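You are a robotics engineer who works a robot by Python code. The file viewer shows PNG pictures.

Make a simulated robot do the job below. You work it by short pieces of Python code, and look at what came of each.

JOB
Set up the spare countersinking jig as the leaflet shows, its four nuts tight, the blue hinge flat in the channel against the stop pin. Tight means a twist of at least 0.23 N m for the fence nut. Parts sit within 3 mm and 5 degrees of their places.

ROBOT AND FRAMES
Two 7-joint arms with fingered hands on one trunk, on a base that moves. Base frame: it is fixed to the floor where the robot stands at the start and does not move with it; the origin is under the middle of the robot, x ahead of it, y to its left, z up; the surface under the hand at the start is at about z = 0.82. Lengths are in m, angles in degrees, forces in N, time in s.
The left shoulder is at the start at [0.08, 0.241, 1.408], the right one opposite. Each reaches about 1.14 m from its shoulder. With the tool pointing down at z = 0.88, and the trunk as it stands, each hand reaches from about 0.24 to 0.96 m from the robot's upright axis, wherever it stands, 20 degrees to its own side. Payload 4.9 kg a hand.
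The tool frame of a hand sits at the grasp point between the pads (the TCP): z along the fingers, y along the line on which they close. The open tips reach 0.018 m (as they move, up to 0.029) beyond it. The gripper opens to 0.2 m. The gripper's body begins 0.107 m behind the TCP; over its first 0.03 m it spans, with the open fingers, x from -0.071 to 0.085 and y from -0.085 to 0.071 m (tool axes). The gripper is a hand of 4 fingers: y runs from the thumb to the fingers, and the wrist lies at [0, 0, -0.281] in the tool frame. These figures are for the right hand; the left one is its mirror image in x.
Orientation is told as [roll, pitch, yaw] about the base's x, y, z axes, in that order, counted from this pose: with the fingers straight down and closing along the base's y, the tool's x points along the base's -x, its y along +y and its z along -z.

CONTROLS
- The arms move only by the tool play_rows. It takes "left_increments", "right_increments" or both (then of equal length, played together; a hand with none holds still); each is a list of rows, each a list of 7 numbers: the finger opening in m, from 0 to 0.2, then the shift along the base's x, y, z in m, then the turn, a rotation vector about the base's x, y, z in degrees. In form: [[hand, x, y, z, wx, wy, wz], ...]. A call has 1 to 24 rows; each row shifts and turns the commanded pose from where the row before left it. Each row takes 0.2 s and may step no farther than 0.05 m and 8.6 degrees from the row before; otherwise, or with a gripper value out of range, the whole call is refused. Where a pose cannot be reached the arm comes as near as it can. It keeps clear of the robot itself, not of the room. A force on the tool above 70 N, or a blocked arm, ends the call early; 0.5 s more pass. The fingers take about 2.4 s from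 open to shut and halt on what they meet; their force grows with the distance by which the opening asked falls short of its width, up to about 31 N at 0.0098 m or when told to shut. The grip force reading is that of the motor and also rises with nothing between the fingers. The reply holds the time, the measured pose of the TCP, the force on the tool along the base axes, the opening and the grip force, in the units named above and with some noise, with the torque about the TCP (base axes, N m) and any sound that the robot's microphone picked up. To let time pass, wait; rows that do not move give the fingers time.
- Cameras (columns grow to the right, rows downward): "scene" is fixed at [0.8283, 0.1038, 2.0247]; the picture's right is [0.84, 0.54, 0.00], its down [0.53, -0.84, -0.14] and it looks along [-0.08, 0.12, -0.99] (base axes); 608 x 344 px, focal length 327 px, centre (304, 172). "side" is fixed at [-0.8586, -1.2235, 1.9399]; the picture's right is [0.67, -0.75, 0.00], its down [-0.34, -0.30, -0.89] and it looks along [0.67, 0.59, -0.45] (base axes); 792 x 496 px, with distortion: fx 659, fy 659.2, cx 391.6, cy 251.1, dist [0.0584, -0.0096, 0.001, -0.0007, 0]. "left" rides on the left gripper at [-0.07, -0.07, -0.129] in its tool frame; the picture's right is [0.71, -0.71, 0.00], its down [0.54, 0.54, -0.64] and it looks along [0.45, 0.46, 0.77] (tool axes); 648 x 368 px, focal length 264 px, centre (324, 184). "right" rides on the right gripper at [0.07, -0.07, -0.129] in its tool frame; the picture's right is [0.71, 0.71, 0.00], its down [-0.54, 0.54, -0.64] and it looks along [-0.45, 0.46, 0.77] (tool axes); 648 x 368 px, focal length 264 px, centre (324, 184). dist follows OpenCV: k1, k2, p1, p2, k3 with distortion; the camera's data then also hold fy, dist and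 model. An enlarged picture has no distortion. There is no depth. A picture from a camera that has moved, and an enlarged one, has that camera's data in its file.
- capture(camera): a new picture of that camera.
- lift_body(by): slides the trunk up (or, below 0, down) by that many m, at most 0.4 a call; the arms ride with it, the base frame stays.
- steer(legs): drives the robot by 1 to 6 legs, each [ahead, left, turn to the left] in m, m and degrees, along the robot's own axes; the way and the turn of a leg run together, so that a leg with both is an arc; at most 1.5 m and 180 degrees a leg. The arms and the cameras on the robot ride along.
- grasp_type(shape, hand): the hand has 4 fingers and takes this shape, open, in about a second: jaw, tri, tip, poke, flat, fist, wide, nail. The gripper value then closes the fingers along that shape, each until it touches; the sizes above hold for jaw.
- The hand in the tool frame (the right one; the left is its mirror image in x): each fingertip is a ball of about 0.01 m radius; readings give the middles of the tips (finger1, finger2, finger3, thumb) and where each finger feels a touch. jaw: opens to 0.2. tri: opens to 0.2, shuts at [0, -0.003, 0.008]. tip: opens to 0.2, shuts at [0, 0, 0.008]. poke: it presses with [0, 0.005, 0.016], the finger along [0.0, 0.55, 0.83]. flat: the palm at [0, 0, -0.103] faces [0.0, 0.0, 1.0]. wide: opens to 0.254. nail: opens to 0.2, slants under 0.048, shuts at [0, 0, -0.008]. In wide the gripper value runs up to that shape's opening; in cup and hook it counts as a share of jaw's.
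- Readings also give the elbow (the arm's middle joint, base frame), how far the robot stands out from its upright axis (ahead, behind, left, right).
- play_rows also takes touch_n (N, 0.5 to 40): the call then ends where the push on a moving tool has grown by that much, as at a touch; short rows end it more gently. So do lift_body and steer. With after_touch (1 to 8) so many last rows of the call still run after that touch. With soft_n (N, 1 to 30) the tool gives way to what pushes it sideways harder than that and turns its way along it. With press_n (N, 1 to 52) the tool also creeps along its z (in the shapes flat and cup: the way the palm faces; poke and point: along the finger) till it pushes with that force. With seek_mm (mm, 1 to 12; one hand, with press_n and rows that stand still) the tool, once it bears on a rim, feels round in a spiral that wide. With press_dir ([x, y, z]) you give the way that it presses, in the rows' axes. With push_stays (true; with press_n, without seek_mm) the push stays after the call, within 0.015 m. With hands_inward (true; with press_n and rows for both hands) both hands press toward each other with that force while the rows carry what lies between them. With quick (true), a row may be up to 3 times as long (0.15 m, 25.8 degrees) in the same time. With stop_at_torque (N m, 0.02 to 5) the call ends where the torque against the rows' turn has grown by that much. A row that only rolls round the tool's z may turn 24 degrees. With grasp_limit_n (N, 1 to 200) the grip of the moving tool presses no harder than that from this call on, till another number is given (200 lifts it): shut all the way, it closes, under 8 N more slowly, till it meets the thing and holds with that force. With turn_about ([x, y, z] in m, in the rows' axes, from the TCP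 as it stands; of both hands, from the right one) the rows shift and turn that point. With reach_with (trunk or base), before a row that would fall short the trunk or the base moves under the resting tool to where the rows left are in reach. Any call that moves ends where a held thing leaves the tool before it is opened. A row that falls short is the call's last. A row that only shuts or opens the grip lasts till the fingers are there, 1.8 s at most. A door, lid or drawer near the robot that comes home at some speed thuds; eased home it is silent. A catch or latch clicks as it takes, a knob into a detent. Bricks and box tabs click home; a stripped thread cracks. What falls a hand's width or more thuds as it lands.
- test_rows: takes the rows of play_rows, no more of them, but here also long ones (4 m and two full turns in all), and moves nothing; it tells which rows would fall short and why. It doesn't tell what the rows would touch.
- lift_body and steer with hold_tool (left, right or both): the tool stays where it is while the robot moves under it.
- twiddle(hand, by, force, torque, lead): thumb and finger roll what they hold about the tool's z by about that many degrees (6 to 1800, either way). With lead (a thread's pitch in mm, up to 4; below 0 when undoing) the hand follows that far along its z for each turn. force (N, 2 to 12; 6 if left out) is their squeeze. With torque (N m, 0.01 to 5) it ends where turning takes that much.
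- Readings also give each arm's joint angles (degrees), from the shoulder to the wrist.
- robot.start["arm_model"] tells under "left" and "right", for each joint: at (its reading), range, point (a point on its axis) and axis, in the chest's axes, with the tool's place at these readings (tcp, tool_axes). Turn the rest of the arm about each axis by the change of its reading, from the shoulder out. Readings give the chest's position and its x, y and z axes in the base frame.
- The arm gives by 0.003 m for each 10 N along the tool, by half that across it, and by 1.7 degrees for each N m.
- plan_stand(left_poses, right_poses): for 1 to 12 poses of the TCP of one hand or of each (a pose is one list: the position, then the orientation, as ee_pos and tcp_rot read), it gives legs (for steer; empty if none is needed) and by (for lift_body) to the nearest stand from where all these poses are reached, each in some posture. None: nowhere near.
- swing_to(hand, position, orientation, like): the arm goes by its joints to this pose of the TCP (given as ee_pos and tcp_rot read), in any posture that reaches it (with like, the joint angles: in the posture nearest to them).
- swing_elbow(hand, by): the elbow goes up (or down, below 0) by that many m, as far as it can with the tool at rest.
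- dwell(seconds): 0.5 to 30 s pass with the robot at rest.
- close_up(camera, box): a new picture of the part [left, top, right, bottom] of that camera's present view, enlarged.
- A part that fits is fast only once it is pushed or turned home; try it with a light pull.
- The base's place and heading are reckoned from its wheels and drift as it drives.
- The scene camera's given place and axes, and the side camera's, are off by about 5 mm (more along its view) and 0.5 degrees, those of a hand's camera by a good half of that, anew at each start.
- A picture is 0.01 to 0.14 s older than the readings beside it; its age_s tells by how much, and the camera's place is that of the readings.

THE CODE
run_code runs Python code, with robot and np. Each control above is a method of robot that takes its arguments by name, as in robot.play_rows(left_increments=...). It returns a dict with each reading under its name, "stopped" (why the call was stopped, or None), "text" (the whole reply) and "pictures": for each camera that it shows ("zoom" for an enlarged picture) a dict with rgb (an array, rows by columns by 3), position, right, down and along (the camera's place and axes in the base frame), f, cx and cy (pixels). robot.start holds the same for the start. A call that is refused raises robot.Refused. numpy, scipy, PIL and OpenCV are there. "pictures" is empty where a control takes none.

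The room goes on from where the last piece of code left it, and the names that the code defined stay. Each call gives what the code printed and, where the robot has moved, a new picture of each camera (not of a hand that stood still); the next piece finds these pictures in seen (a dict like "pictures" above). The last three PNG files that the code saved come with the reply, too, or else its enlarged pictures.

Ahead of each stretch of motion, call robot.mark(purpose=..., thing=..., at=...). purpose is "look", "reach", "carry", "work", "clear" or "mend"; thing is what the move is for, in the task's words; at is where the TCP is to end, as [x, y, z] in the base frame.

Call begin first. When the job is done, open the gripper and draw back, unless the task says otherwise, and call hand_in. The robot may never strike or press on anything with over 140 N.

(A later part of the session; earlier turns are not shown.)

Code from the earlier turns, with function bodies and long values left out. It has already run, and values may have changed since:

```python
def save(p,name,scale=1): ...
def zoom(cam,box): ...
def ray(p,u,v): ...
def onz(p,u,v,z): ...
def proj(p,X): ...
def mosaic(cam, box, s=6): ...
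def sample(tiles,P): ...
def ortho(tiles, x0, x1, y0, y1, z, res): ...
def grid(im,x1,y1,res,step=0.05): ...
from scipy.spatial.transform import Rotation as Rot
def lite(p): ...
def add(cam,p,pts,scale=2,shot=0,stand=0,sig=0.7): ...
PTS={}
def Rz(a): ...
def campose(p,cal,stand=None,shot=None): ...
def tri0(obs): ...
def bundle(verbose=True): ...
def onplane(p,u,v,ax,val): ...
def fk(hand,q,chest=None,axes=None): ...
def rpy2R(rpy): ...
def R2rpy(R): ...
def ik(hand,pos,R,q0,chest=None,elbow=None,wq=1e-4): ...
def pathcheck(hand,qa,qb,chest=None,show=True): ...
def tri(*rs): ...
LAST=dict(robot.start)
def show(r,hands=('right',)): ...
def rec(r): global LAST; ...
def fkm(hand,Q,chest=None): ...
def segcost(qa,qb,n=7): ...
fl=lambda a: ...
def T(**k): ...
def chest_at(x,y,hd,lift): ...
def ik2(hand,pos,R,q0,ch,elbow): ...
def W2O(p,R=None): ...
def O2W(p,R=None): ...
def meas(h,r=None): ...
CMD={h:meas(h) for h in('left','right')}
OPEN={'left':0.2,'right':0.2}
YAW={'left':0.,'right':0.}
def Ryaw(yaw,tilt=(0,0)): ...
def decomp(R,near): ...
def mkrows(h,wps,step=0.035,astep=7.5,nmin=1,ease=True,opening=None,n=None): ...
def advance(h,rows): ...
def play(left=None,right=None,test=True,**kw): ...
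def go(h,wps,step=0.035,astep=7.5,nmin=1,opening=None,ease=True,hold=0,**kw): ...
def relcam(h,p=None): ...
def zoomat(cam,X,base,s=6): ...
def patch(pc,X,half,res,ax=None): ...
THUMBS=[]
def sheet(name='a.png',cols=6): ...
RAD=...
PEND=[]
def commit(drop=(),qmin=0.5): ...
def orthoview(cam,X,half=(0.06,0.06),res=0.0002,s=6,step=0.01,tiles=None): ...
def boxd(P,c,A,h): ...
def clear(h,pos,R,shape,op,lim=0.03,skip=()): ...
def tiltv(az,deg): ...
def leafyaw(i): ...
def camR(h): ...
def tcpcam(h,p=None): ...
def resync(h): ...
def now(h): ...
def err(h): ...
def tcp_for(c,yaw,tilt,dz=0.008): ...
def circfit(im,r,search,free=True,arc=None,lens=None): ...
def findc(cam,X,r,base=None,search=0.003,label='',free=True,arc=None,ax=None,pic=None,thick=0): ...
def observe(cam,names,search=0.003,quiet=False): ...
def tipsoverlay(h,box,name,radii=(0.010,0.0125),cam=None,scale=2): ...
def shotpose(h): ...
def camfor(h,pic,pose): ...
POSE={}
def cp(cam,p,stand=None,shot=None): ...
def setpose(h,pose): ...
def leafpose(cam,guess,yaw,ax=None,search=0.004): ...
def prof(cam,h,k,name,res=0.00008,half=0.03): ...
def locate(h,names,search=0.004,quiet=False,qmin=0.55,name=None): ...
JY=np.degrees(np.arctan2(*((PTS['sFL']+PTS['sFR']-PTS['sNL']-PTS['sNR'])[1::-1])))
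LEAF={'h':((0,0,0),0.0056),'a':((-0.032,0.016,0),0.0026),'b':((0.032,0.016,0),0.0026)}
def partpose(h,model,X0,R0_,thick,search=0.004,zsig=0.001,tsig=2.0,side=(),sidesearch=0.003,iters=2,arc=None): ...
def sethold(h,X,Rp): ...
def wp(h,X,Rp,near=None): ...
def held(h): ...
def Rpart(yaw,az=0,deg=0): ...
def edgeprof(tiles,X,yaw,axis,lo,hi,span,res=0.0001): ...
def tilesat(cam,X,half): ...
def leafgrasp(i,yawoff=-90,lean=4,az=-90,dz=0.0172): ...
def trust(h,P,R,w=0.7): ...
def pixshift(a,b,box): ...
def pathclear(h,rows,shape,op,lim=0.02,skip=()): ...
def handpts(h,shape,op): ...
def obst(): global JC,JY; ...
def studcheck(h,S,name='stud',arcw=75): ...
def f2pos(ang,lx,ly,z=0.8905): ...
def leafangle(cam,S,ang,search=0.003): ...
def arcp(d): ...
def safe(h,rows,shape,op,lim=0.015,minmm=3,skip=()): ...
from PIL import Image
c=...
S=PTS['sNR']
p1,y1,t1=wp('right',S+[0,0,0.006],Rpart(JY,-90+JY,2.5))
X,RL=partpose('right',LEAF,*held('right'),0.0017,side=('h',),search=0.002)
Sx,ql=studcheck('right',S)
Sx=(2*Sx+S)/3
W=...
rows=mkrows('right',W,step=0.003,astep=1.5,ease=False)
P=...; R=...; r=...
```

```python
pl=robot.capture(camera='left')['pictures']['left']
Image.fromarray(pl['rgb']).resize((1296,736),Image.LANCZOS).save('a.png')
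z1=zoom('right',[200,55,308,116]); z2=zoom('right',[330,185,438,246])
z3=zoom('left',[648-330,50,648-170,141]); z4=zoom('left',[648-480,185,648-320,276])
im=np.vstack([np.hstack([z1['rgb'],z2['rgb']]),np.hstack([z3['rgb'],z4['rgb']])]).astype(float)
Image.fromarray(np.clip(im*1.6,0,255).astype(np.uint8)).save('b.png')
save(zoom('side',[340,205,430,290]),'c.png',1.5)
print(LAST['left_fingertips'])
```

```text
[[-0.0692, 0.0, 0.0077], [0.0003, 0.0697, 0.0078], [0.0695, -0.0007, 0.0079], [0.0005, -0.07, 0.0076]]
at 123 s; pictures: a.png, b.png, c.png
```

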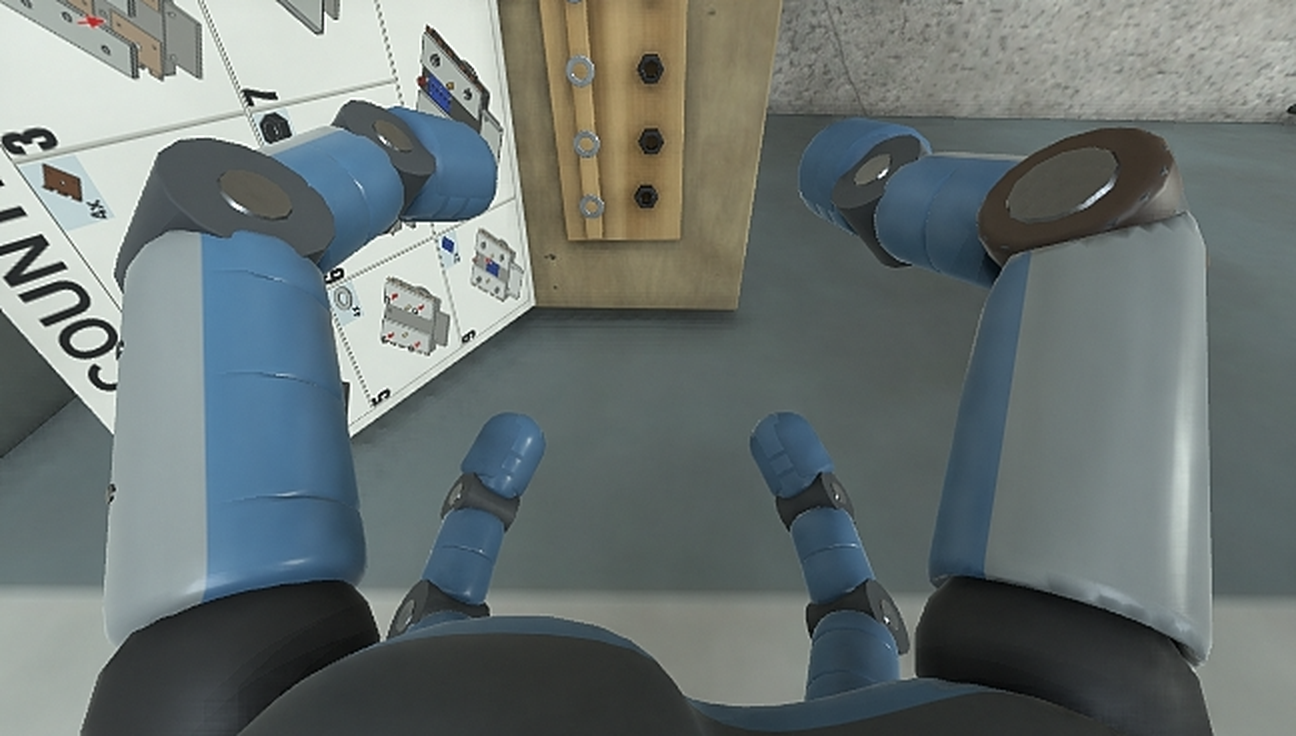

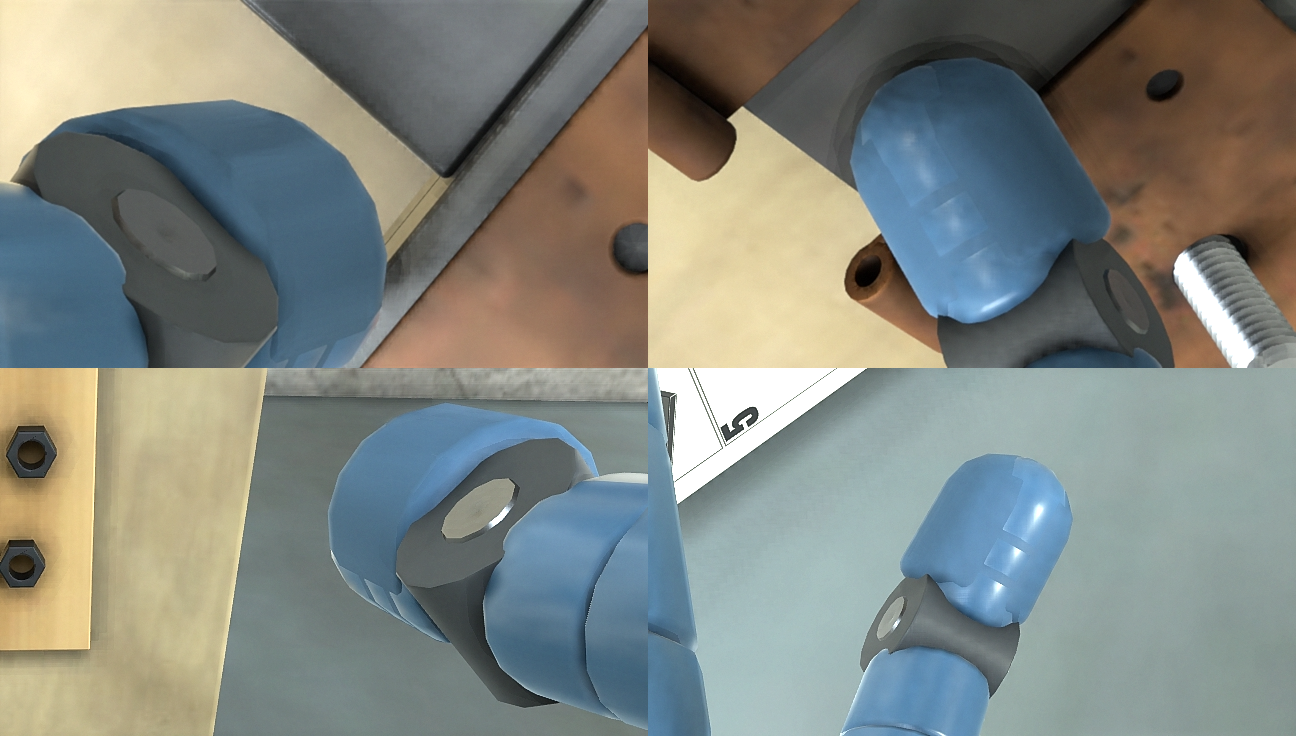

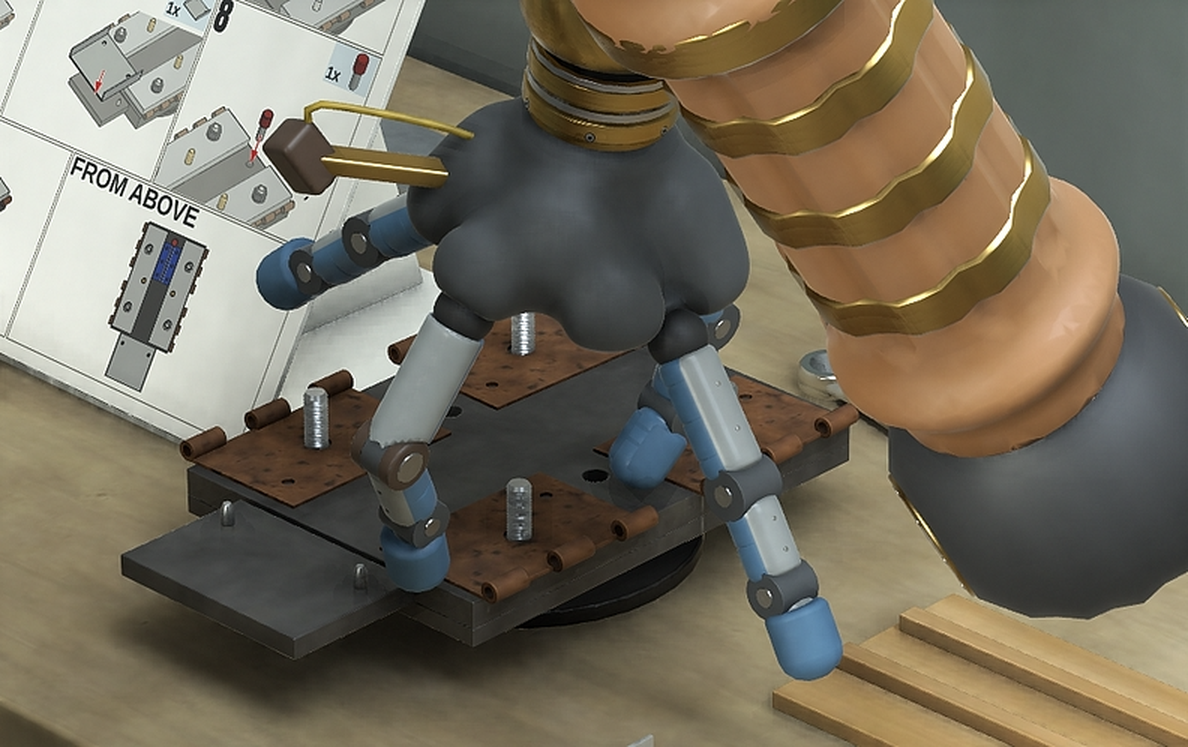

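```python
trust('right',P,R); THUMBS.clear()
BAR={'1':((-0.06,0,0),0.0058),'2':((0,0.016,0),0.0058),'3':((0.06,0,0),0.0058)}
def barframe(p1,p2,p3):
    m=(PTS[p1]+PTS[p3])/2; d=PTS[p3]-PTS[p1]; a=np.degrees(np.arctan2(d[1],d[0])); return m,a,Rz(np.radians(-a))@(PTS[p2]-m),np.linalg.norm(d)
print(barframe('b1','b2','b3'),barframe('f3','f2','f1'))
m,ba,_,_=barframe('b1','b2','b3')
gb=m+Rz(np.radians(ba))@[0,0.00515,0]+[0,0,0.0162]; gyaw=ba-45
p0=O2W(CMD['right'][0])
rowsA=mkrows('right',[(p0+[0,-0.006,0.025],None,tiltv(-90,8)),(p0+[-0.005,-0.04,0.06],-97,(0,0),0.11)],step=0.025)
robot.mark(purpose='clear',thing='hinge leaf',at=fl(W2O(p0+[-0.005,-0.04,0.06])))
r=play(right=safe('right',rowsA,'tip',None)); 
robot.mark(purpose='reach',thing='fence bar',at=fl(W2O(gb)))
r=rec(robot.grasp_type(shape='jaw',hand='right')); OPEN['right']=r['right_opening']; show(r)
rows=mkrows('right',[((0.59,-0.08,0.93),-125,(0,0),0.125),(gb+[0,0.005,0.035],gyaw,(0,0),0.088),(gb+[0,0,0.015],gyaw,(0,0),0.088)],step=0.035)
r=play(right=safe('right',rows,'jaw',None)); show(r)
P,R=locate('right',['b1','b2','b3']); sheet()
```

```text
(array([ 0.5679, -0.1975,  0.8291]), np.float64(-97.10118564178447), array([-0.   ,  0.016,  0.   ]), np.float64(0.11989922276279913)) (array([0.908 , 0.4364, 0.8291]), np.float64(-91.61194323339971), array([0.    , 0.0161, 0.    ]), np.float64(0.11997984415899106))
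clearance {}
t 125.2 stopped: None
  right pos [0.6173, 0.1102, 0.9475] rot [-0.2, -0.1, -97.6] F [0.3, -0.3, -0.3] T [0.01, -0.01, -0.04] open 0.1929 grip 0.1
   q [-11.5, 36.9, -81.8, 102.6, 38.0, -104.9, 76.5] elbow [0.4453, -0.2616, 1.1548] chest [0.2469, 0.051, 1.5075]
   tips [[0.1102, -0.0004, 0.0083], [-0.0002, 0.1084, 0.0089], [-0.1106, 0.0, 0.0074], [0.0005, -0.1092, 0.0084]]
clearance {}
t 127.9 stopped: None
  right pos [0.5703, -0.1998, 0.8585] rot [0.1, 0.0, -142.5] F [0.2, -0.4, -0.3] T [0.0, -0.02, 0.01] open 0.0886 grip 0.1
   q [49.2, 39.8, -116.8, 114.2, 34.8, -92.9, 94.9] elbow [0.2464, -0.4615, 1.1552] chest [0.2463, 0.0482, 1.5092]
   tips [[0.0518, -0.0008, 0.0067], [-0.0007, 0.051, 0.0086], [-0.0519, 0.0008, 0.0077], [-0.0007, -0.0548, 0.0082]]
   > right joints allow a turn about the tool's z of: [110.0, -310.0]
Traceback (most recent call last):
  File "code90", line 16, in <module>
    P,R=locate('right',['b1','b2','b3']); sheet()
        ~~~~~~^^^^^^^^^^^^^^^^^^^^^^^^^^
  File "code38", line 16, in locate
    oo,Rc=campose(obs[0]['pic'],np.zeros(6),STAND[CURSTAND],s.x); R=Rc@camR(h).T; P=oo-R@MOUNT[h]
                  ~~~^^^
IndexError: list index out of range
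at 128 s; pictures: scene, right, side, 714_zoom.png, 715_zoom.png, 716_zoom.png
```

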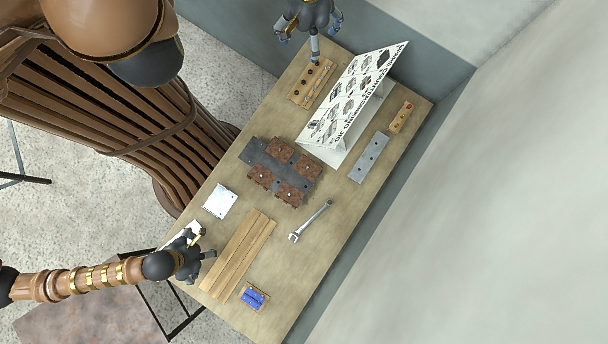

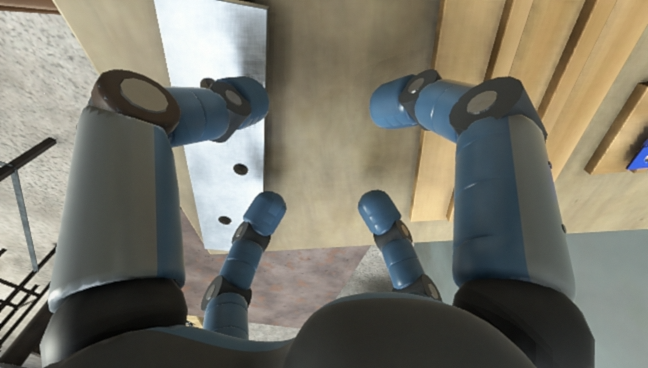

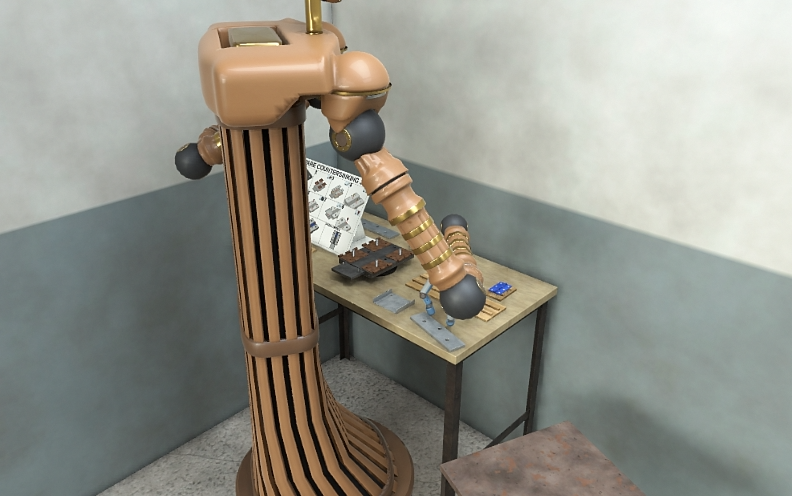

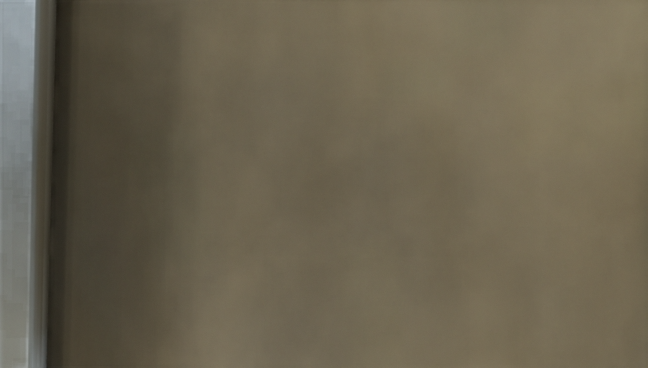

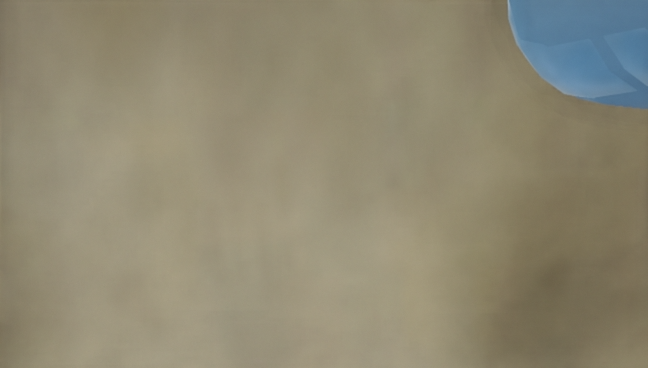

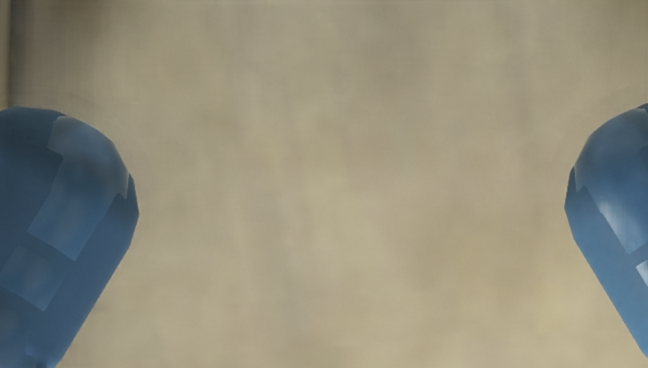

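```python
PEND.clear(); THUMBS.clear()
print(r['text'])
Image.fromarray(orthoview('right',np.array([0.54,-0.21,0.8291]),half=(0.11,0.15),res=0.0003,s=3)).save('a.png')
save(zoom('side',[380,275,512,358]),'b.png',1.5)
save(zoom('scene',[130,200,280,310]),'c.png',1.5)
```

```text
t: 127.9
left_ee_pos: [0.5574, 0.576, 1.1304]
left_tcp_rot: [-0.1, -0.1, -46.2]
left_contact_force: [-0.1, -0.4, 0.7]
left_ft_torque: [0.01, 0.01, 0.02]
left_opening: 0.1199
left_finger_force: 0.1
left_shape: jaw
left_fingertips: [[-0.0692, 0.0, 0.0077], [0.0003, 0.0697, 0.0078], [0.0695, -0.0007, 0.0079], [0.0005, -0.07, 0.0076]]
left_joint angles: [-5.5, -60.7, 88.5, 136.1, 67.9, -109.6, 35.7]
left_elbow: [0.1693, 0.4819, 1.2882]
right_ee_pos: [0.5703, -0.1998, 0.8585]
right_tcp_rot: [0.1, 0.0, -142.5]
right_contact_force: [0.2, -0.4, -0.3]
right_ft_torque: [0.0, -0.02, 0.01]
right_opening: 0.0886
right_finger_force: 0.1
right_shape: jaw
right_fingertips: [[0.0518, -0.0008, 0.0067], [-0.0007, 0.051, 0.0086], [-0.0519, 0.0008, 0.0077], [-0.0007, -0.0548, 0.0082]]
right_joint angles: [49.2, 39.8, -116.8, 114.2, 34.8, -92.9, 94.9]
right_elbow: [0.2464, -0.4615, 1.1552]
right joints allow a turn about the tool's z of: [110.0, -310.0]
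trunk travel left (down, up): [-0.527, 0.313]
robot x, y, heading: [0.2444, 0.0457, -33.7]
stands out: [0.504, 0.396, 0.719, 0.499]
chest position: [0.2463, 0.0482, 1.5092]
chest axes: [[0.8306, -0.5568, -0.0006], [0.5568, 0.8306, -0.0011], [0.0011, 0.0006, 1.0]]
at 128 s; pictures: a.png, b.png, c.png
```

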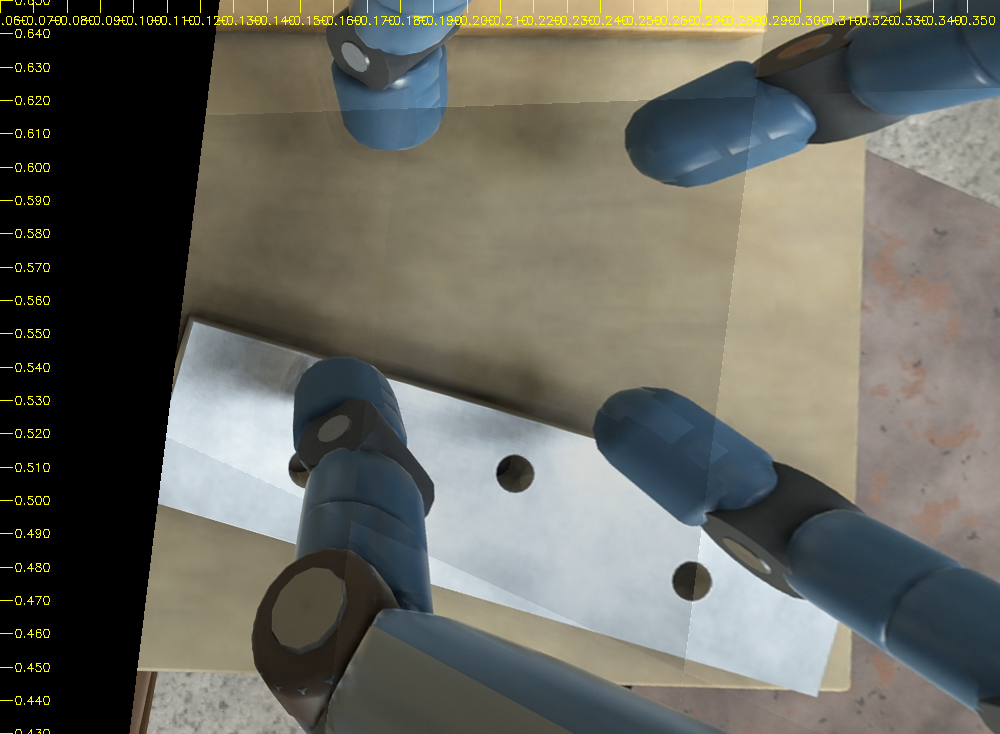

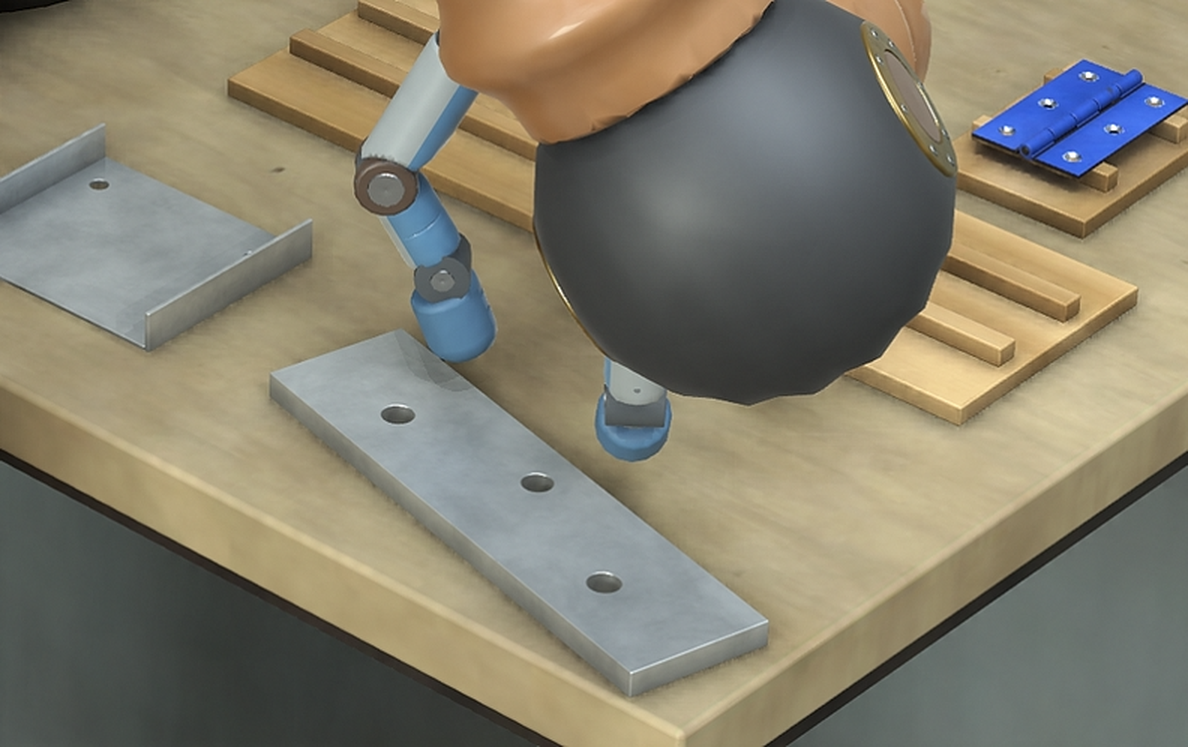

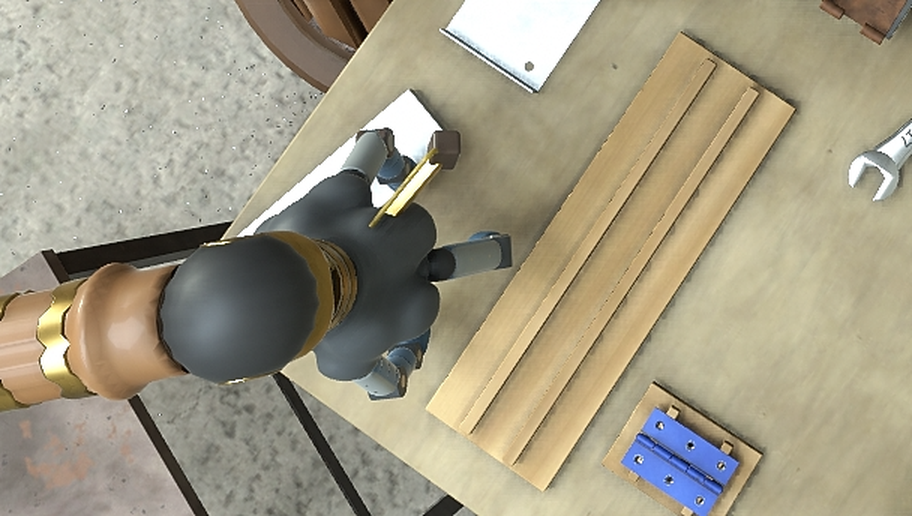

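```python
base=robot.capture(camera='right')['pictures']['right']
f2_=findc('right',np.array([0.508,-0.2145,0.8291]),0.0058,base,0.004,'b2'); f3_=findc('right',np.array([0.4755,-0.2675,0.8291]),0.0058,base,0.004,'b3')
bs=robot.capture(camera='side')['pictures']['side']
sd_=[findc('side',np.array(x),0.0058,bs,0.005,n) for n,x in(('b1',(0.509,-0.152,0.8291)),('b2',(0.508,-0.2145,0.8291)),('b3',(0.4755,-0.2675,0.8291)))]
print(f2_['X'],f3_['X'],[s['X'] for s in sd_]); sheet()
d=f3_['X']-f2_['X']; ba=np.degrees(np.arctan2(d[1],d[0]))+np.degrees(np.arctan2(0.016,0.06)); print(ba,np.linalg.norm(d))
ds=sd_[2]['X']-sd_[0]['X']; print(np.degrees(np.arctan2(ds[1],ds[0])))
Q=Rz(np.radians(ba)); m=f2_['X']-Q@[0,0.016,0]
for n,k in(('b1','1'),('b2','2'),('b3','3')): PTS[n]=m+Q@BAR[k][0]
gb=m+Q@[0,0.00515,0]+[0,0,0.0162]; gyaw=ba-45; print(gb,gyaw)
robot.mark(purpose='reach',thing='fence bar',at=fl(W2O(gb)))
p0=O2W(CMD['right'][0])
rows=mkrows('right',[((p0+gb)/2+[0,0,0.013],(gyaw+YAW['right'])/2,(0,0),0.088),(gb+[0,0,0.014],gyaw,(0,0),0.088)],step=0.025)
r=play(right=safe('right',rows,'jaw',None)); show(r)
X,RB=partpose('right',BAR,m,Q,0.0,search=0.004,zsig=0.0002,tsig=0.1); sheet('b.png')
```

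```text
[ 0.508  -0.2144  0.8291] [ 0.4757 -0.2674  0.8291] [array([ 0.5036, -0.1515,  0.8291]), array([ 0.5021, -0.2134,  0.8291]), array([ 0.4698, -0.2664,  0.8291])]
-106.34127249291258 0.062050754725901505
-106.35829167094204
[ 0.4975 -0.2114  0.8453] -151.3412724929126
clearance {}
t 129.6 stopped: None
  right pos [0.4946, -0.2107, 0.8586] rot [0.2, 0.0, -151.9] F [-0.2, -0.1, -0.2] T [0.0, -0.01, 0.03] open 0.0881 grip 0.1
   q [62.6, 42.3, -129.9, 122.6, 30.9, -91.9, 105.1] elbow [0.1766, -0.4817, 1.161] chest [0.2456, 0.0485, 1.5078]
   tips [[0.0528, -0.0006, 0.0078], [-0.0003, 0.0542, 0.0078], [-0.0543, -0.0004, 0.0089], [-0.0004, -0.0545, 0.0079]]
   > right joints allow a turn about the tool's z of: [90.0, -320.0]
part [ 0.4926 -0.2099  0.8291] rpy [   0.      0.   -106.34] sd [20.  20.   0.2] [ 0.1   0.1  11.46] res []
at 130 s; pictures: scene, right, side, a.png, b.png
```

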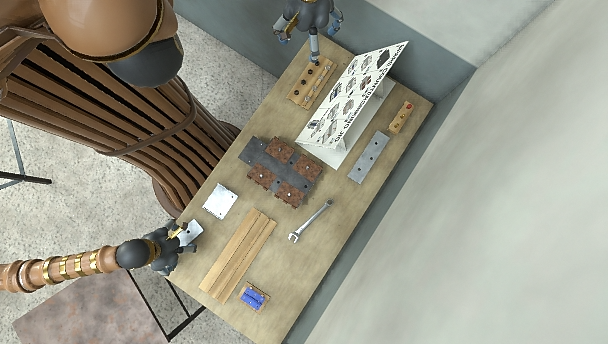

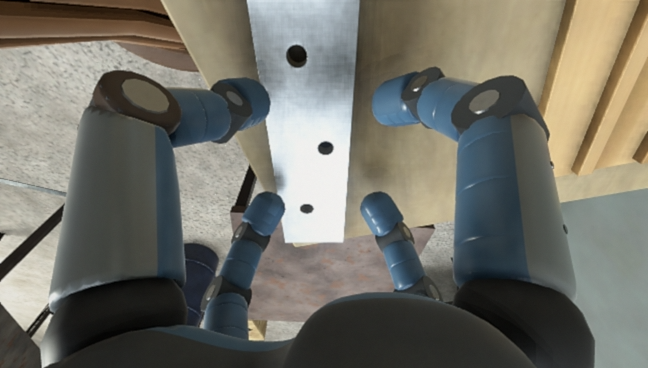

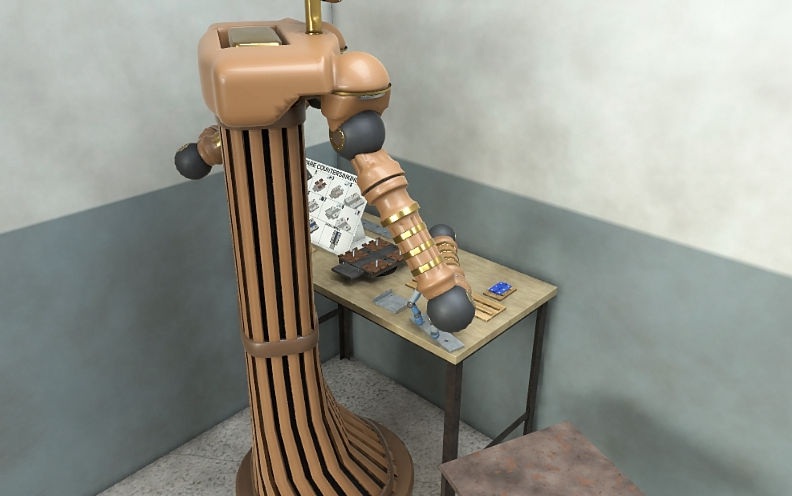

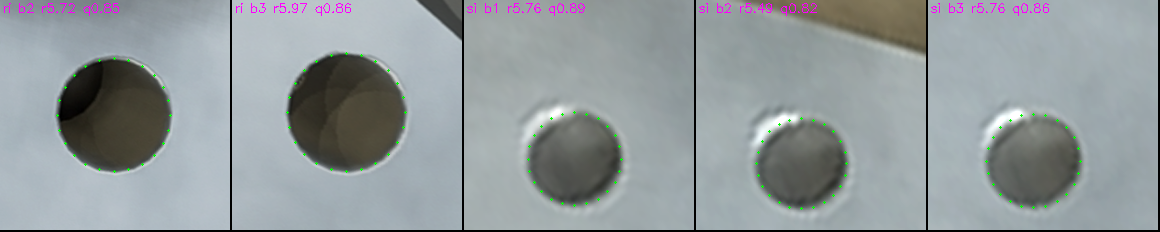

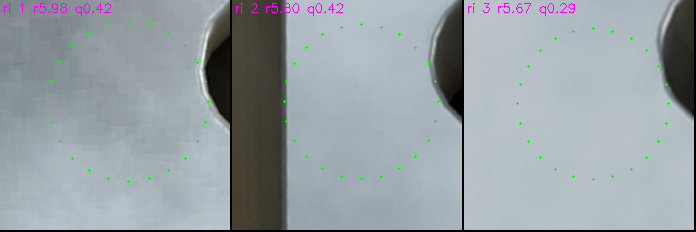

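```python
THUMBS.clear()
import time
for i in range(3):
    c=robot.capture(camera='right'); base=c['pictures']['right']; pc=cp('right',base)
    pts=[onz(ray(pc,u,v),0.8291) for u,v in((296.5,55.5),(325.5,148),(306.5,208.5))]
    fs=[findc('right',p,0.0058,base,0.005,str(j)) for j,p in enumerate(pts)]
    print(c.get('t'),base.get('age_s'),[np.round(f['X'],4).tolist() for f in fs],[round(f['q'],2) for f in fs])
sheet('a.png')
save(zoom('side',[380,275,512,358]),'b.png',1.5)
print(c['text'])
```

```text
Traceback (most recent call last):
  File "code93", line 5, in <module>
    pts=[onz(ray(pc,u,v),0.8291) for u,v in((296.5,55.5),(325.5,148),(306.5,208.5))]
         ~~~^^^^^^^^^^^^^^^^^^^^
TypeError: onz() missing 2 required positional arguments: 'v' and 'z'
at 130 s; pictures: none, as the robot has not moved
```

```python
for i in range(3):
    c=robot.capture(camera='right'); base=c['pictures']['right']; pc=cp('right',base)
    pts=[onz(pc,u,v,0.8291) for u,v in((296.5,55.5),(325.5,148),(306.5,208.5))]
    fs=[findc('right',p,0.0058,base,0.005,str(j)) for j,p in enumerate(pts)]
    print(c.get('t'),base.get('age_s'),[np.round(f['X'],4).tolist() for f in fs],[round(f['q'],2) for f in fs])
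bs=robot.capture(camera='side')['pictures']['side']
print([findc('side',f['X'],0.0058,bs,0.004,'s')['X'] for f in fs])
sheet('a.png')
save(zoom('side',[380,275,512,358]),'b.png',1.5)
print(c['text'])
```

```text
None 0.109 [[0.4964, -0.1523, 0.8291], [0.495, -0.215, 0.8291], [0.4627, -0.2687, 0.8291]] [0.6, 0.76, 0.83]
None 0.109 [[0.4964, -0.1523, 0.8291], [0.495, -0.215, 0.8291], [0.4627, -0.2687, 0.8291]] [0.6, 0.76, 0.83]
None 0.109 [[0.4964, -0.1523, 0.8291], [0.495, -0.215, 0.8291], [0.4627, -0.2687, 0.8291]] [0.62, 0.76, 0.83]
[array([ 0.4986, -0.1526,  0.8291]), array([ 0.4912, -0.2188,  0.8291]), array([ 0.4648, -0.2673,  0.8291])]
taken
at 130 s; pictures: a.png, b.png
```

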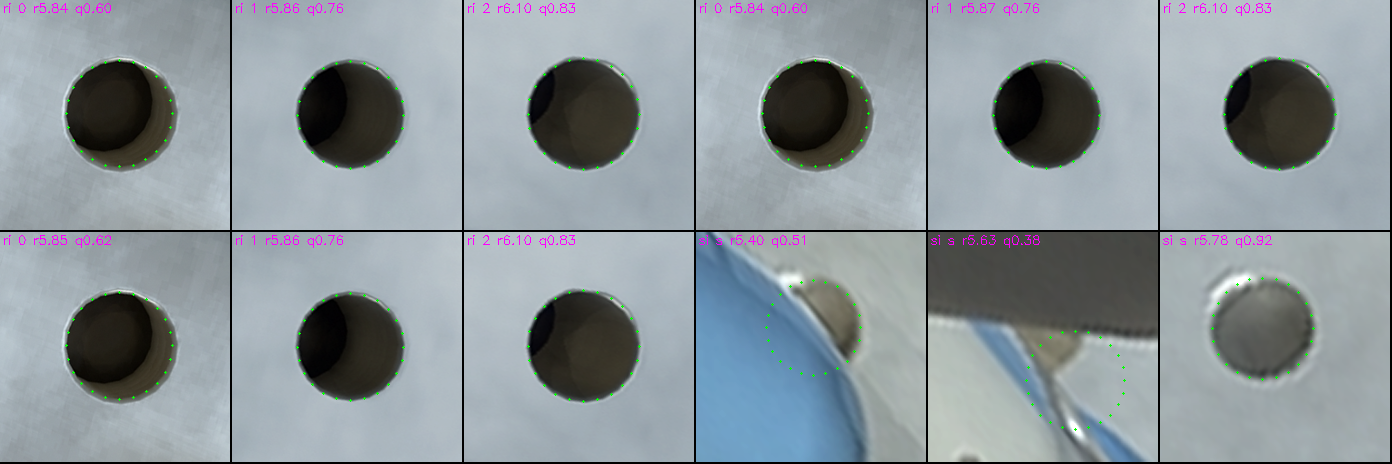

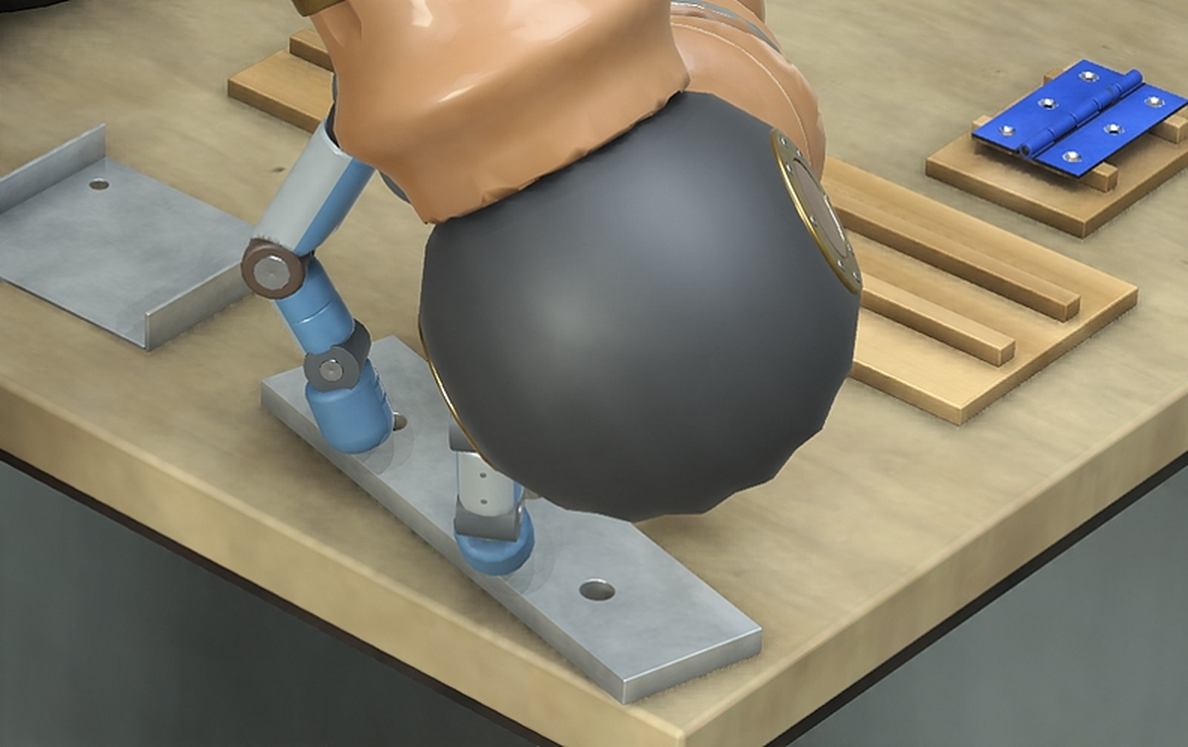

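```python
THUMBS.clear()
d=fs[2]['X']-fs[0]['X']; ba=np.degrees(np.arctan2(d[1],d[0])); Q=Rz(np.radians(ba)); m=np.array([0.4648,-0.2673,0.8291])-Q@[0.06,0,0]
for n,k in(('b1','1'),('b2','2'),('b3','3')): PTS[n]=m+Q@BAR[k][0]
print(ba,m)
P,R=locate('right',['b1','b2','b3'],search=0.004); PEND.clear(); sheet('a.png')
print(decomp(R,YAW['right']))
pc_tiles=[cp('right',t) for t in mosaic('right',[230,0,400,260],4)]
# the bar's own frame: x along it (up in the picture = -x_bar)
def barview(tiles,m,Q,hx=0.12,hy=0.05,res=0.0002,z=0):
    xs=np.arange(-hx,hx,res); ys=np.arange(-hy,hy,res); G=m+xs[None,:,None]*Q[:,0]+ys[::-1,None,None]*Q[:,1]+Q[:,2]*z
    return G
```

```text
-106.16268240380244 [ 0.4815 -0.2097  0.8291]
locate [('b1', 0.6), ('b2', 0.78), ('b3', 0.78)] P [ 0.4953 -0.2127  0.8579] -cmd [-2.29 -1.33 -1.4 ] shot [ 0.91 -0.97 -1.1 ] sd [0.21 0.22 0.35] res [ 0.   0.4  0.2 -0.3 -0.  -0.2]
(np.float64(-151.30070161493794), array([-0.0691, -0.2166]))
(tiles, P)
at 130 s; pictures: a.png
```

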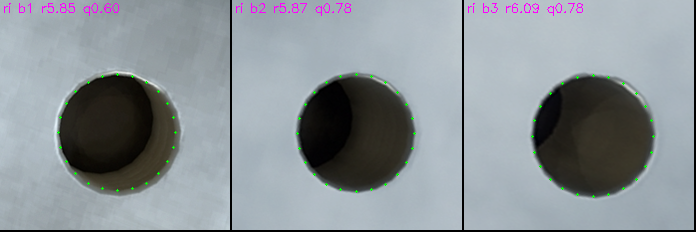

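```python
tiles=[cp('right',t) for t in mosaic('right',[230,0,400,260],4)]
for sp in((-0.075,-0.065),(-0.015,0.0),(0.07,0.09)):
    print(sp,edgeprof(tiles,m,ba,1,-0.03,-0.015,sp),edgeprof(tiles,m,ba,1,0.025,0.04,sp))
print(edgeprof(tiles,m,ba,0,0.095,0.115,(-0.01,0.02)))
```

```text
(-0.075, -0.065) [(np.float64(-23.0), np.float64(42.7))] [(np.float64(32.9), np.float64(23.3))]
(-0.015, 0.0) [(np.float64(-22.9), np.float64(45.3))] [(np.float64(32.7), np.float64(39.8))]
(0.07, 0.09) [(np.float64(-22.7), np.float64(25.6))] [(np.float64(32.8), np.float64(45.6))]
[(np.float64(105.6), np.float64(23.4))]
at 130 s; pictures: 779_zoom.png, 780_zoom.png, 781_zoom.png
```

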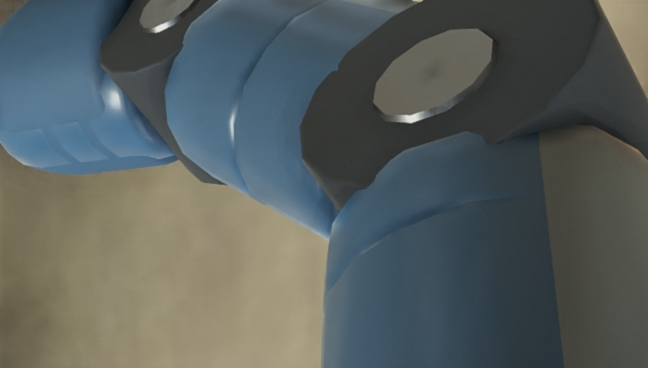

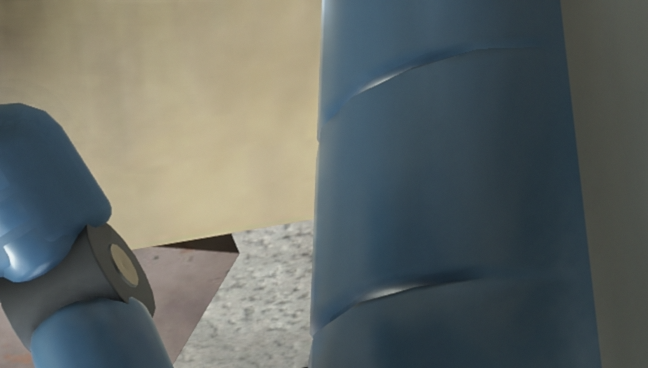

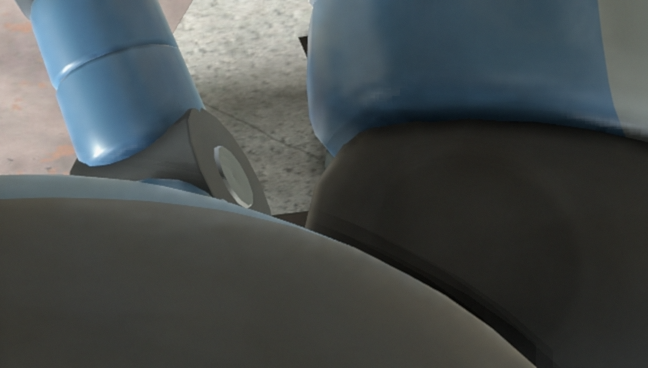

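```python
trust('right',P,R,0.9)
gb=m+Q@[0,0.005,0]+[0,0,0.0152]; gyaw=ba-45
robot.mark(purpose='reach',thing='fence bar',at=fl(W2O(gb)))
rows=mkrows('right',[(gb+[0.001,0,0.011],gyaw,(0,0),0.088),(gb,gyaw,(0,0),0.088)],step=0.007)
r=play(right=safe('right',rows,'jaw',None)+[[0.055,0,0,0,0,0,0]]*3,grasp_limit_n=20); show(r)
```

```text
clearance {('table', 'tip'): (4.3, 3)}
t 131.9 stopped: None
  right pos [0.4859, -0.2101, 0.8451] rot [0.0, 0.2, -151.5] F [0.7, 0.5, 0.2] T [0.01, -0.05, 0.16] open 0.0696 grip 20.3
   q [63.4, 42.6, -132.1, 121.8, 30.1, -90.0, 105.1] elbow [0.1701, -0.4819, 1.1622] chest [0.2456, 0.0485, 1.5078]
   tips [[0.0405, 0.0078, 0.0078], [0.0072, 0.0406, 0.0058], [-0.0392, -0.0067, 0.0061], [-0.001, -0.0422, 0.0062]]
   > left_mean force: [0.23, -0.01, -0.08]
   > right_mean force: [0.33, 1.03, 0.52]
   > right_touch: [[0.0379, 0.0028, 0.018], [0.0019, 0.038, 0.0169], [-0.037, -0.0023, 0.0169], [0.0042, -0.0434, 0.0172]]
   > right joints allow a turn about the tool's z of: [90.0, -320.0]
at 132 s; pictures: scene, right, side
```

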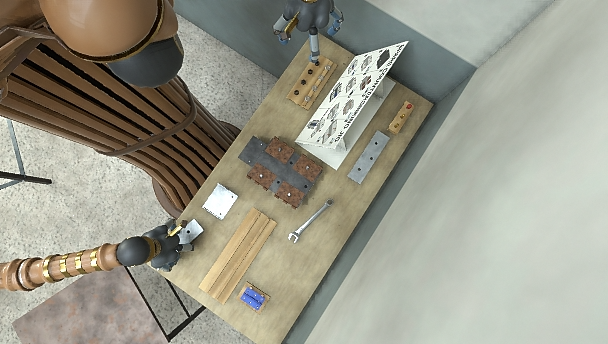

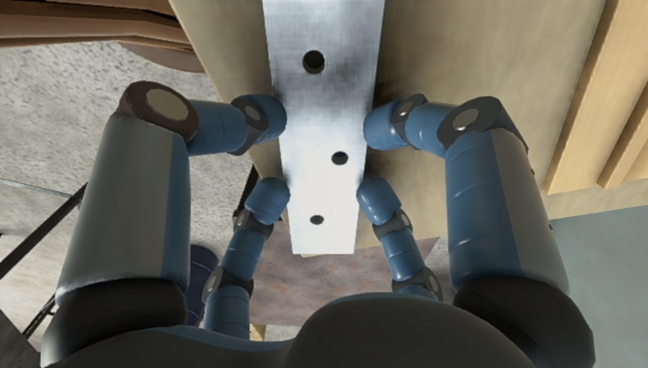

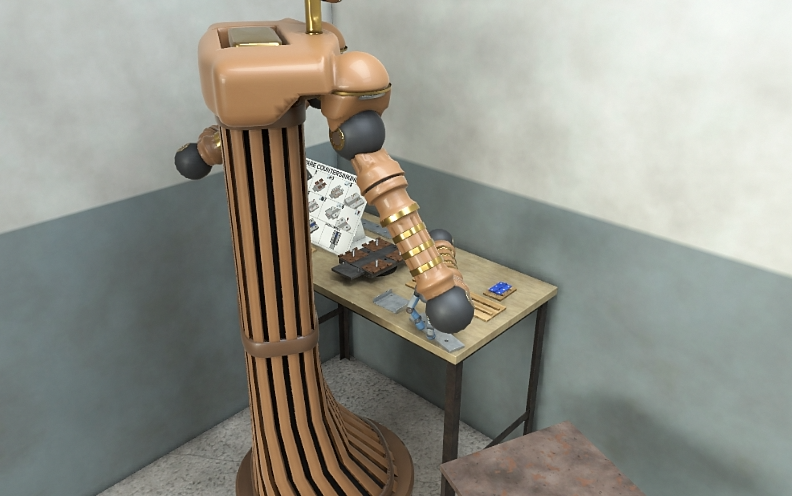

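```python
robot.mark(purpose='carry',thing='fence bar',at=fl(W2O((PTS['sNR']+PTS['sFR'])/2)))
r=play(right=[[0.055,0,0,dz,0,0,0] for dz in(0.002,0.003,0.003,0,0,0)]); show(r)
POSE.pop('right',None); P,R=now('right'); POSE['right']=(LAST['t'],(P,R))
RBT=Ryaw(-45).T@Rz(0)   # bar axes in the tool frame, nominal
X,RB=partpose('right',BAR,P+R@(RBT@[0,-0.005,0]+[0,0,0.016]),R@RBT,0.0,search=0.003,zsig=0.003,tsig=3); print('in tool',RBT.T@R.T@(X-P),Rot.from_matrix(RBT.T@R.T@RB).as_rotvec(degrees=True)); sheet()
save(zoom('side',[395,295,485,352]),'b.png',1.5)
```

```text
t 133.2 stopped: None
  right pos [0.4874, -0.2096, 0.8494] rot [0.0, 0.0, -151.7] F [0.7, 0.6, -8.6] T [0.02, 0.01, 0.0] open 0.0689 grip 20.4
   q [63.3, 42.5, -131.6, 122.3, 30.3, -90.7, 105.3] elbow [0.1703, -0.4815, 1.163] chest [0.2459, 0.048, 1.5078]
   tips [[0.0375, 0.0104, 0.0062], [0.0068, 0.0381, 0.0054], [-0.0393, -0.0105, 0.0062], [0.0004, -0.0411, 0.0063]]
   > left_mean force: [-0.17, -0.22, 0.15]
   > right_mean force: [0.06, -0.24, -8.9]
   > right_touch: [[0.0359, 0.0055, 0.0161], [0.0018, 0.0358, 0.0172], [-0.036, -0.0035, 0.0167], [0.0064, -0.0426, 0.0171]]
   > right joints allow a turn about the tool's z of: [90.0, -320.0]
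part [ 0.4817 -0.21    0.8329] rpy [   0.21    1.02 -109.19] sd [0.19 0.57 1.32] [1.2  1.49 0.08] res [-0.1  0.   0.1 -0.  -0.1  0. ]
in tool [ 0.0007 -0.0055 -0.017 ] [ 0.2455  1.061  -3.129 ]
at 133 s; pictures: scene, right, side, a.png, b.png
```

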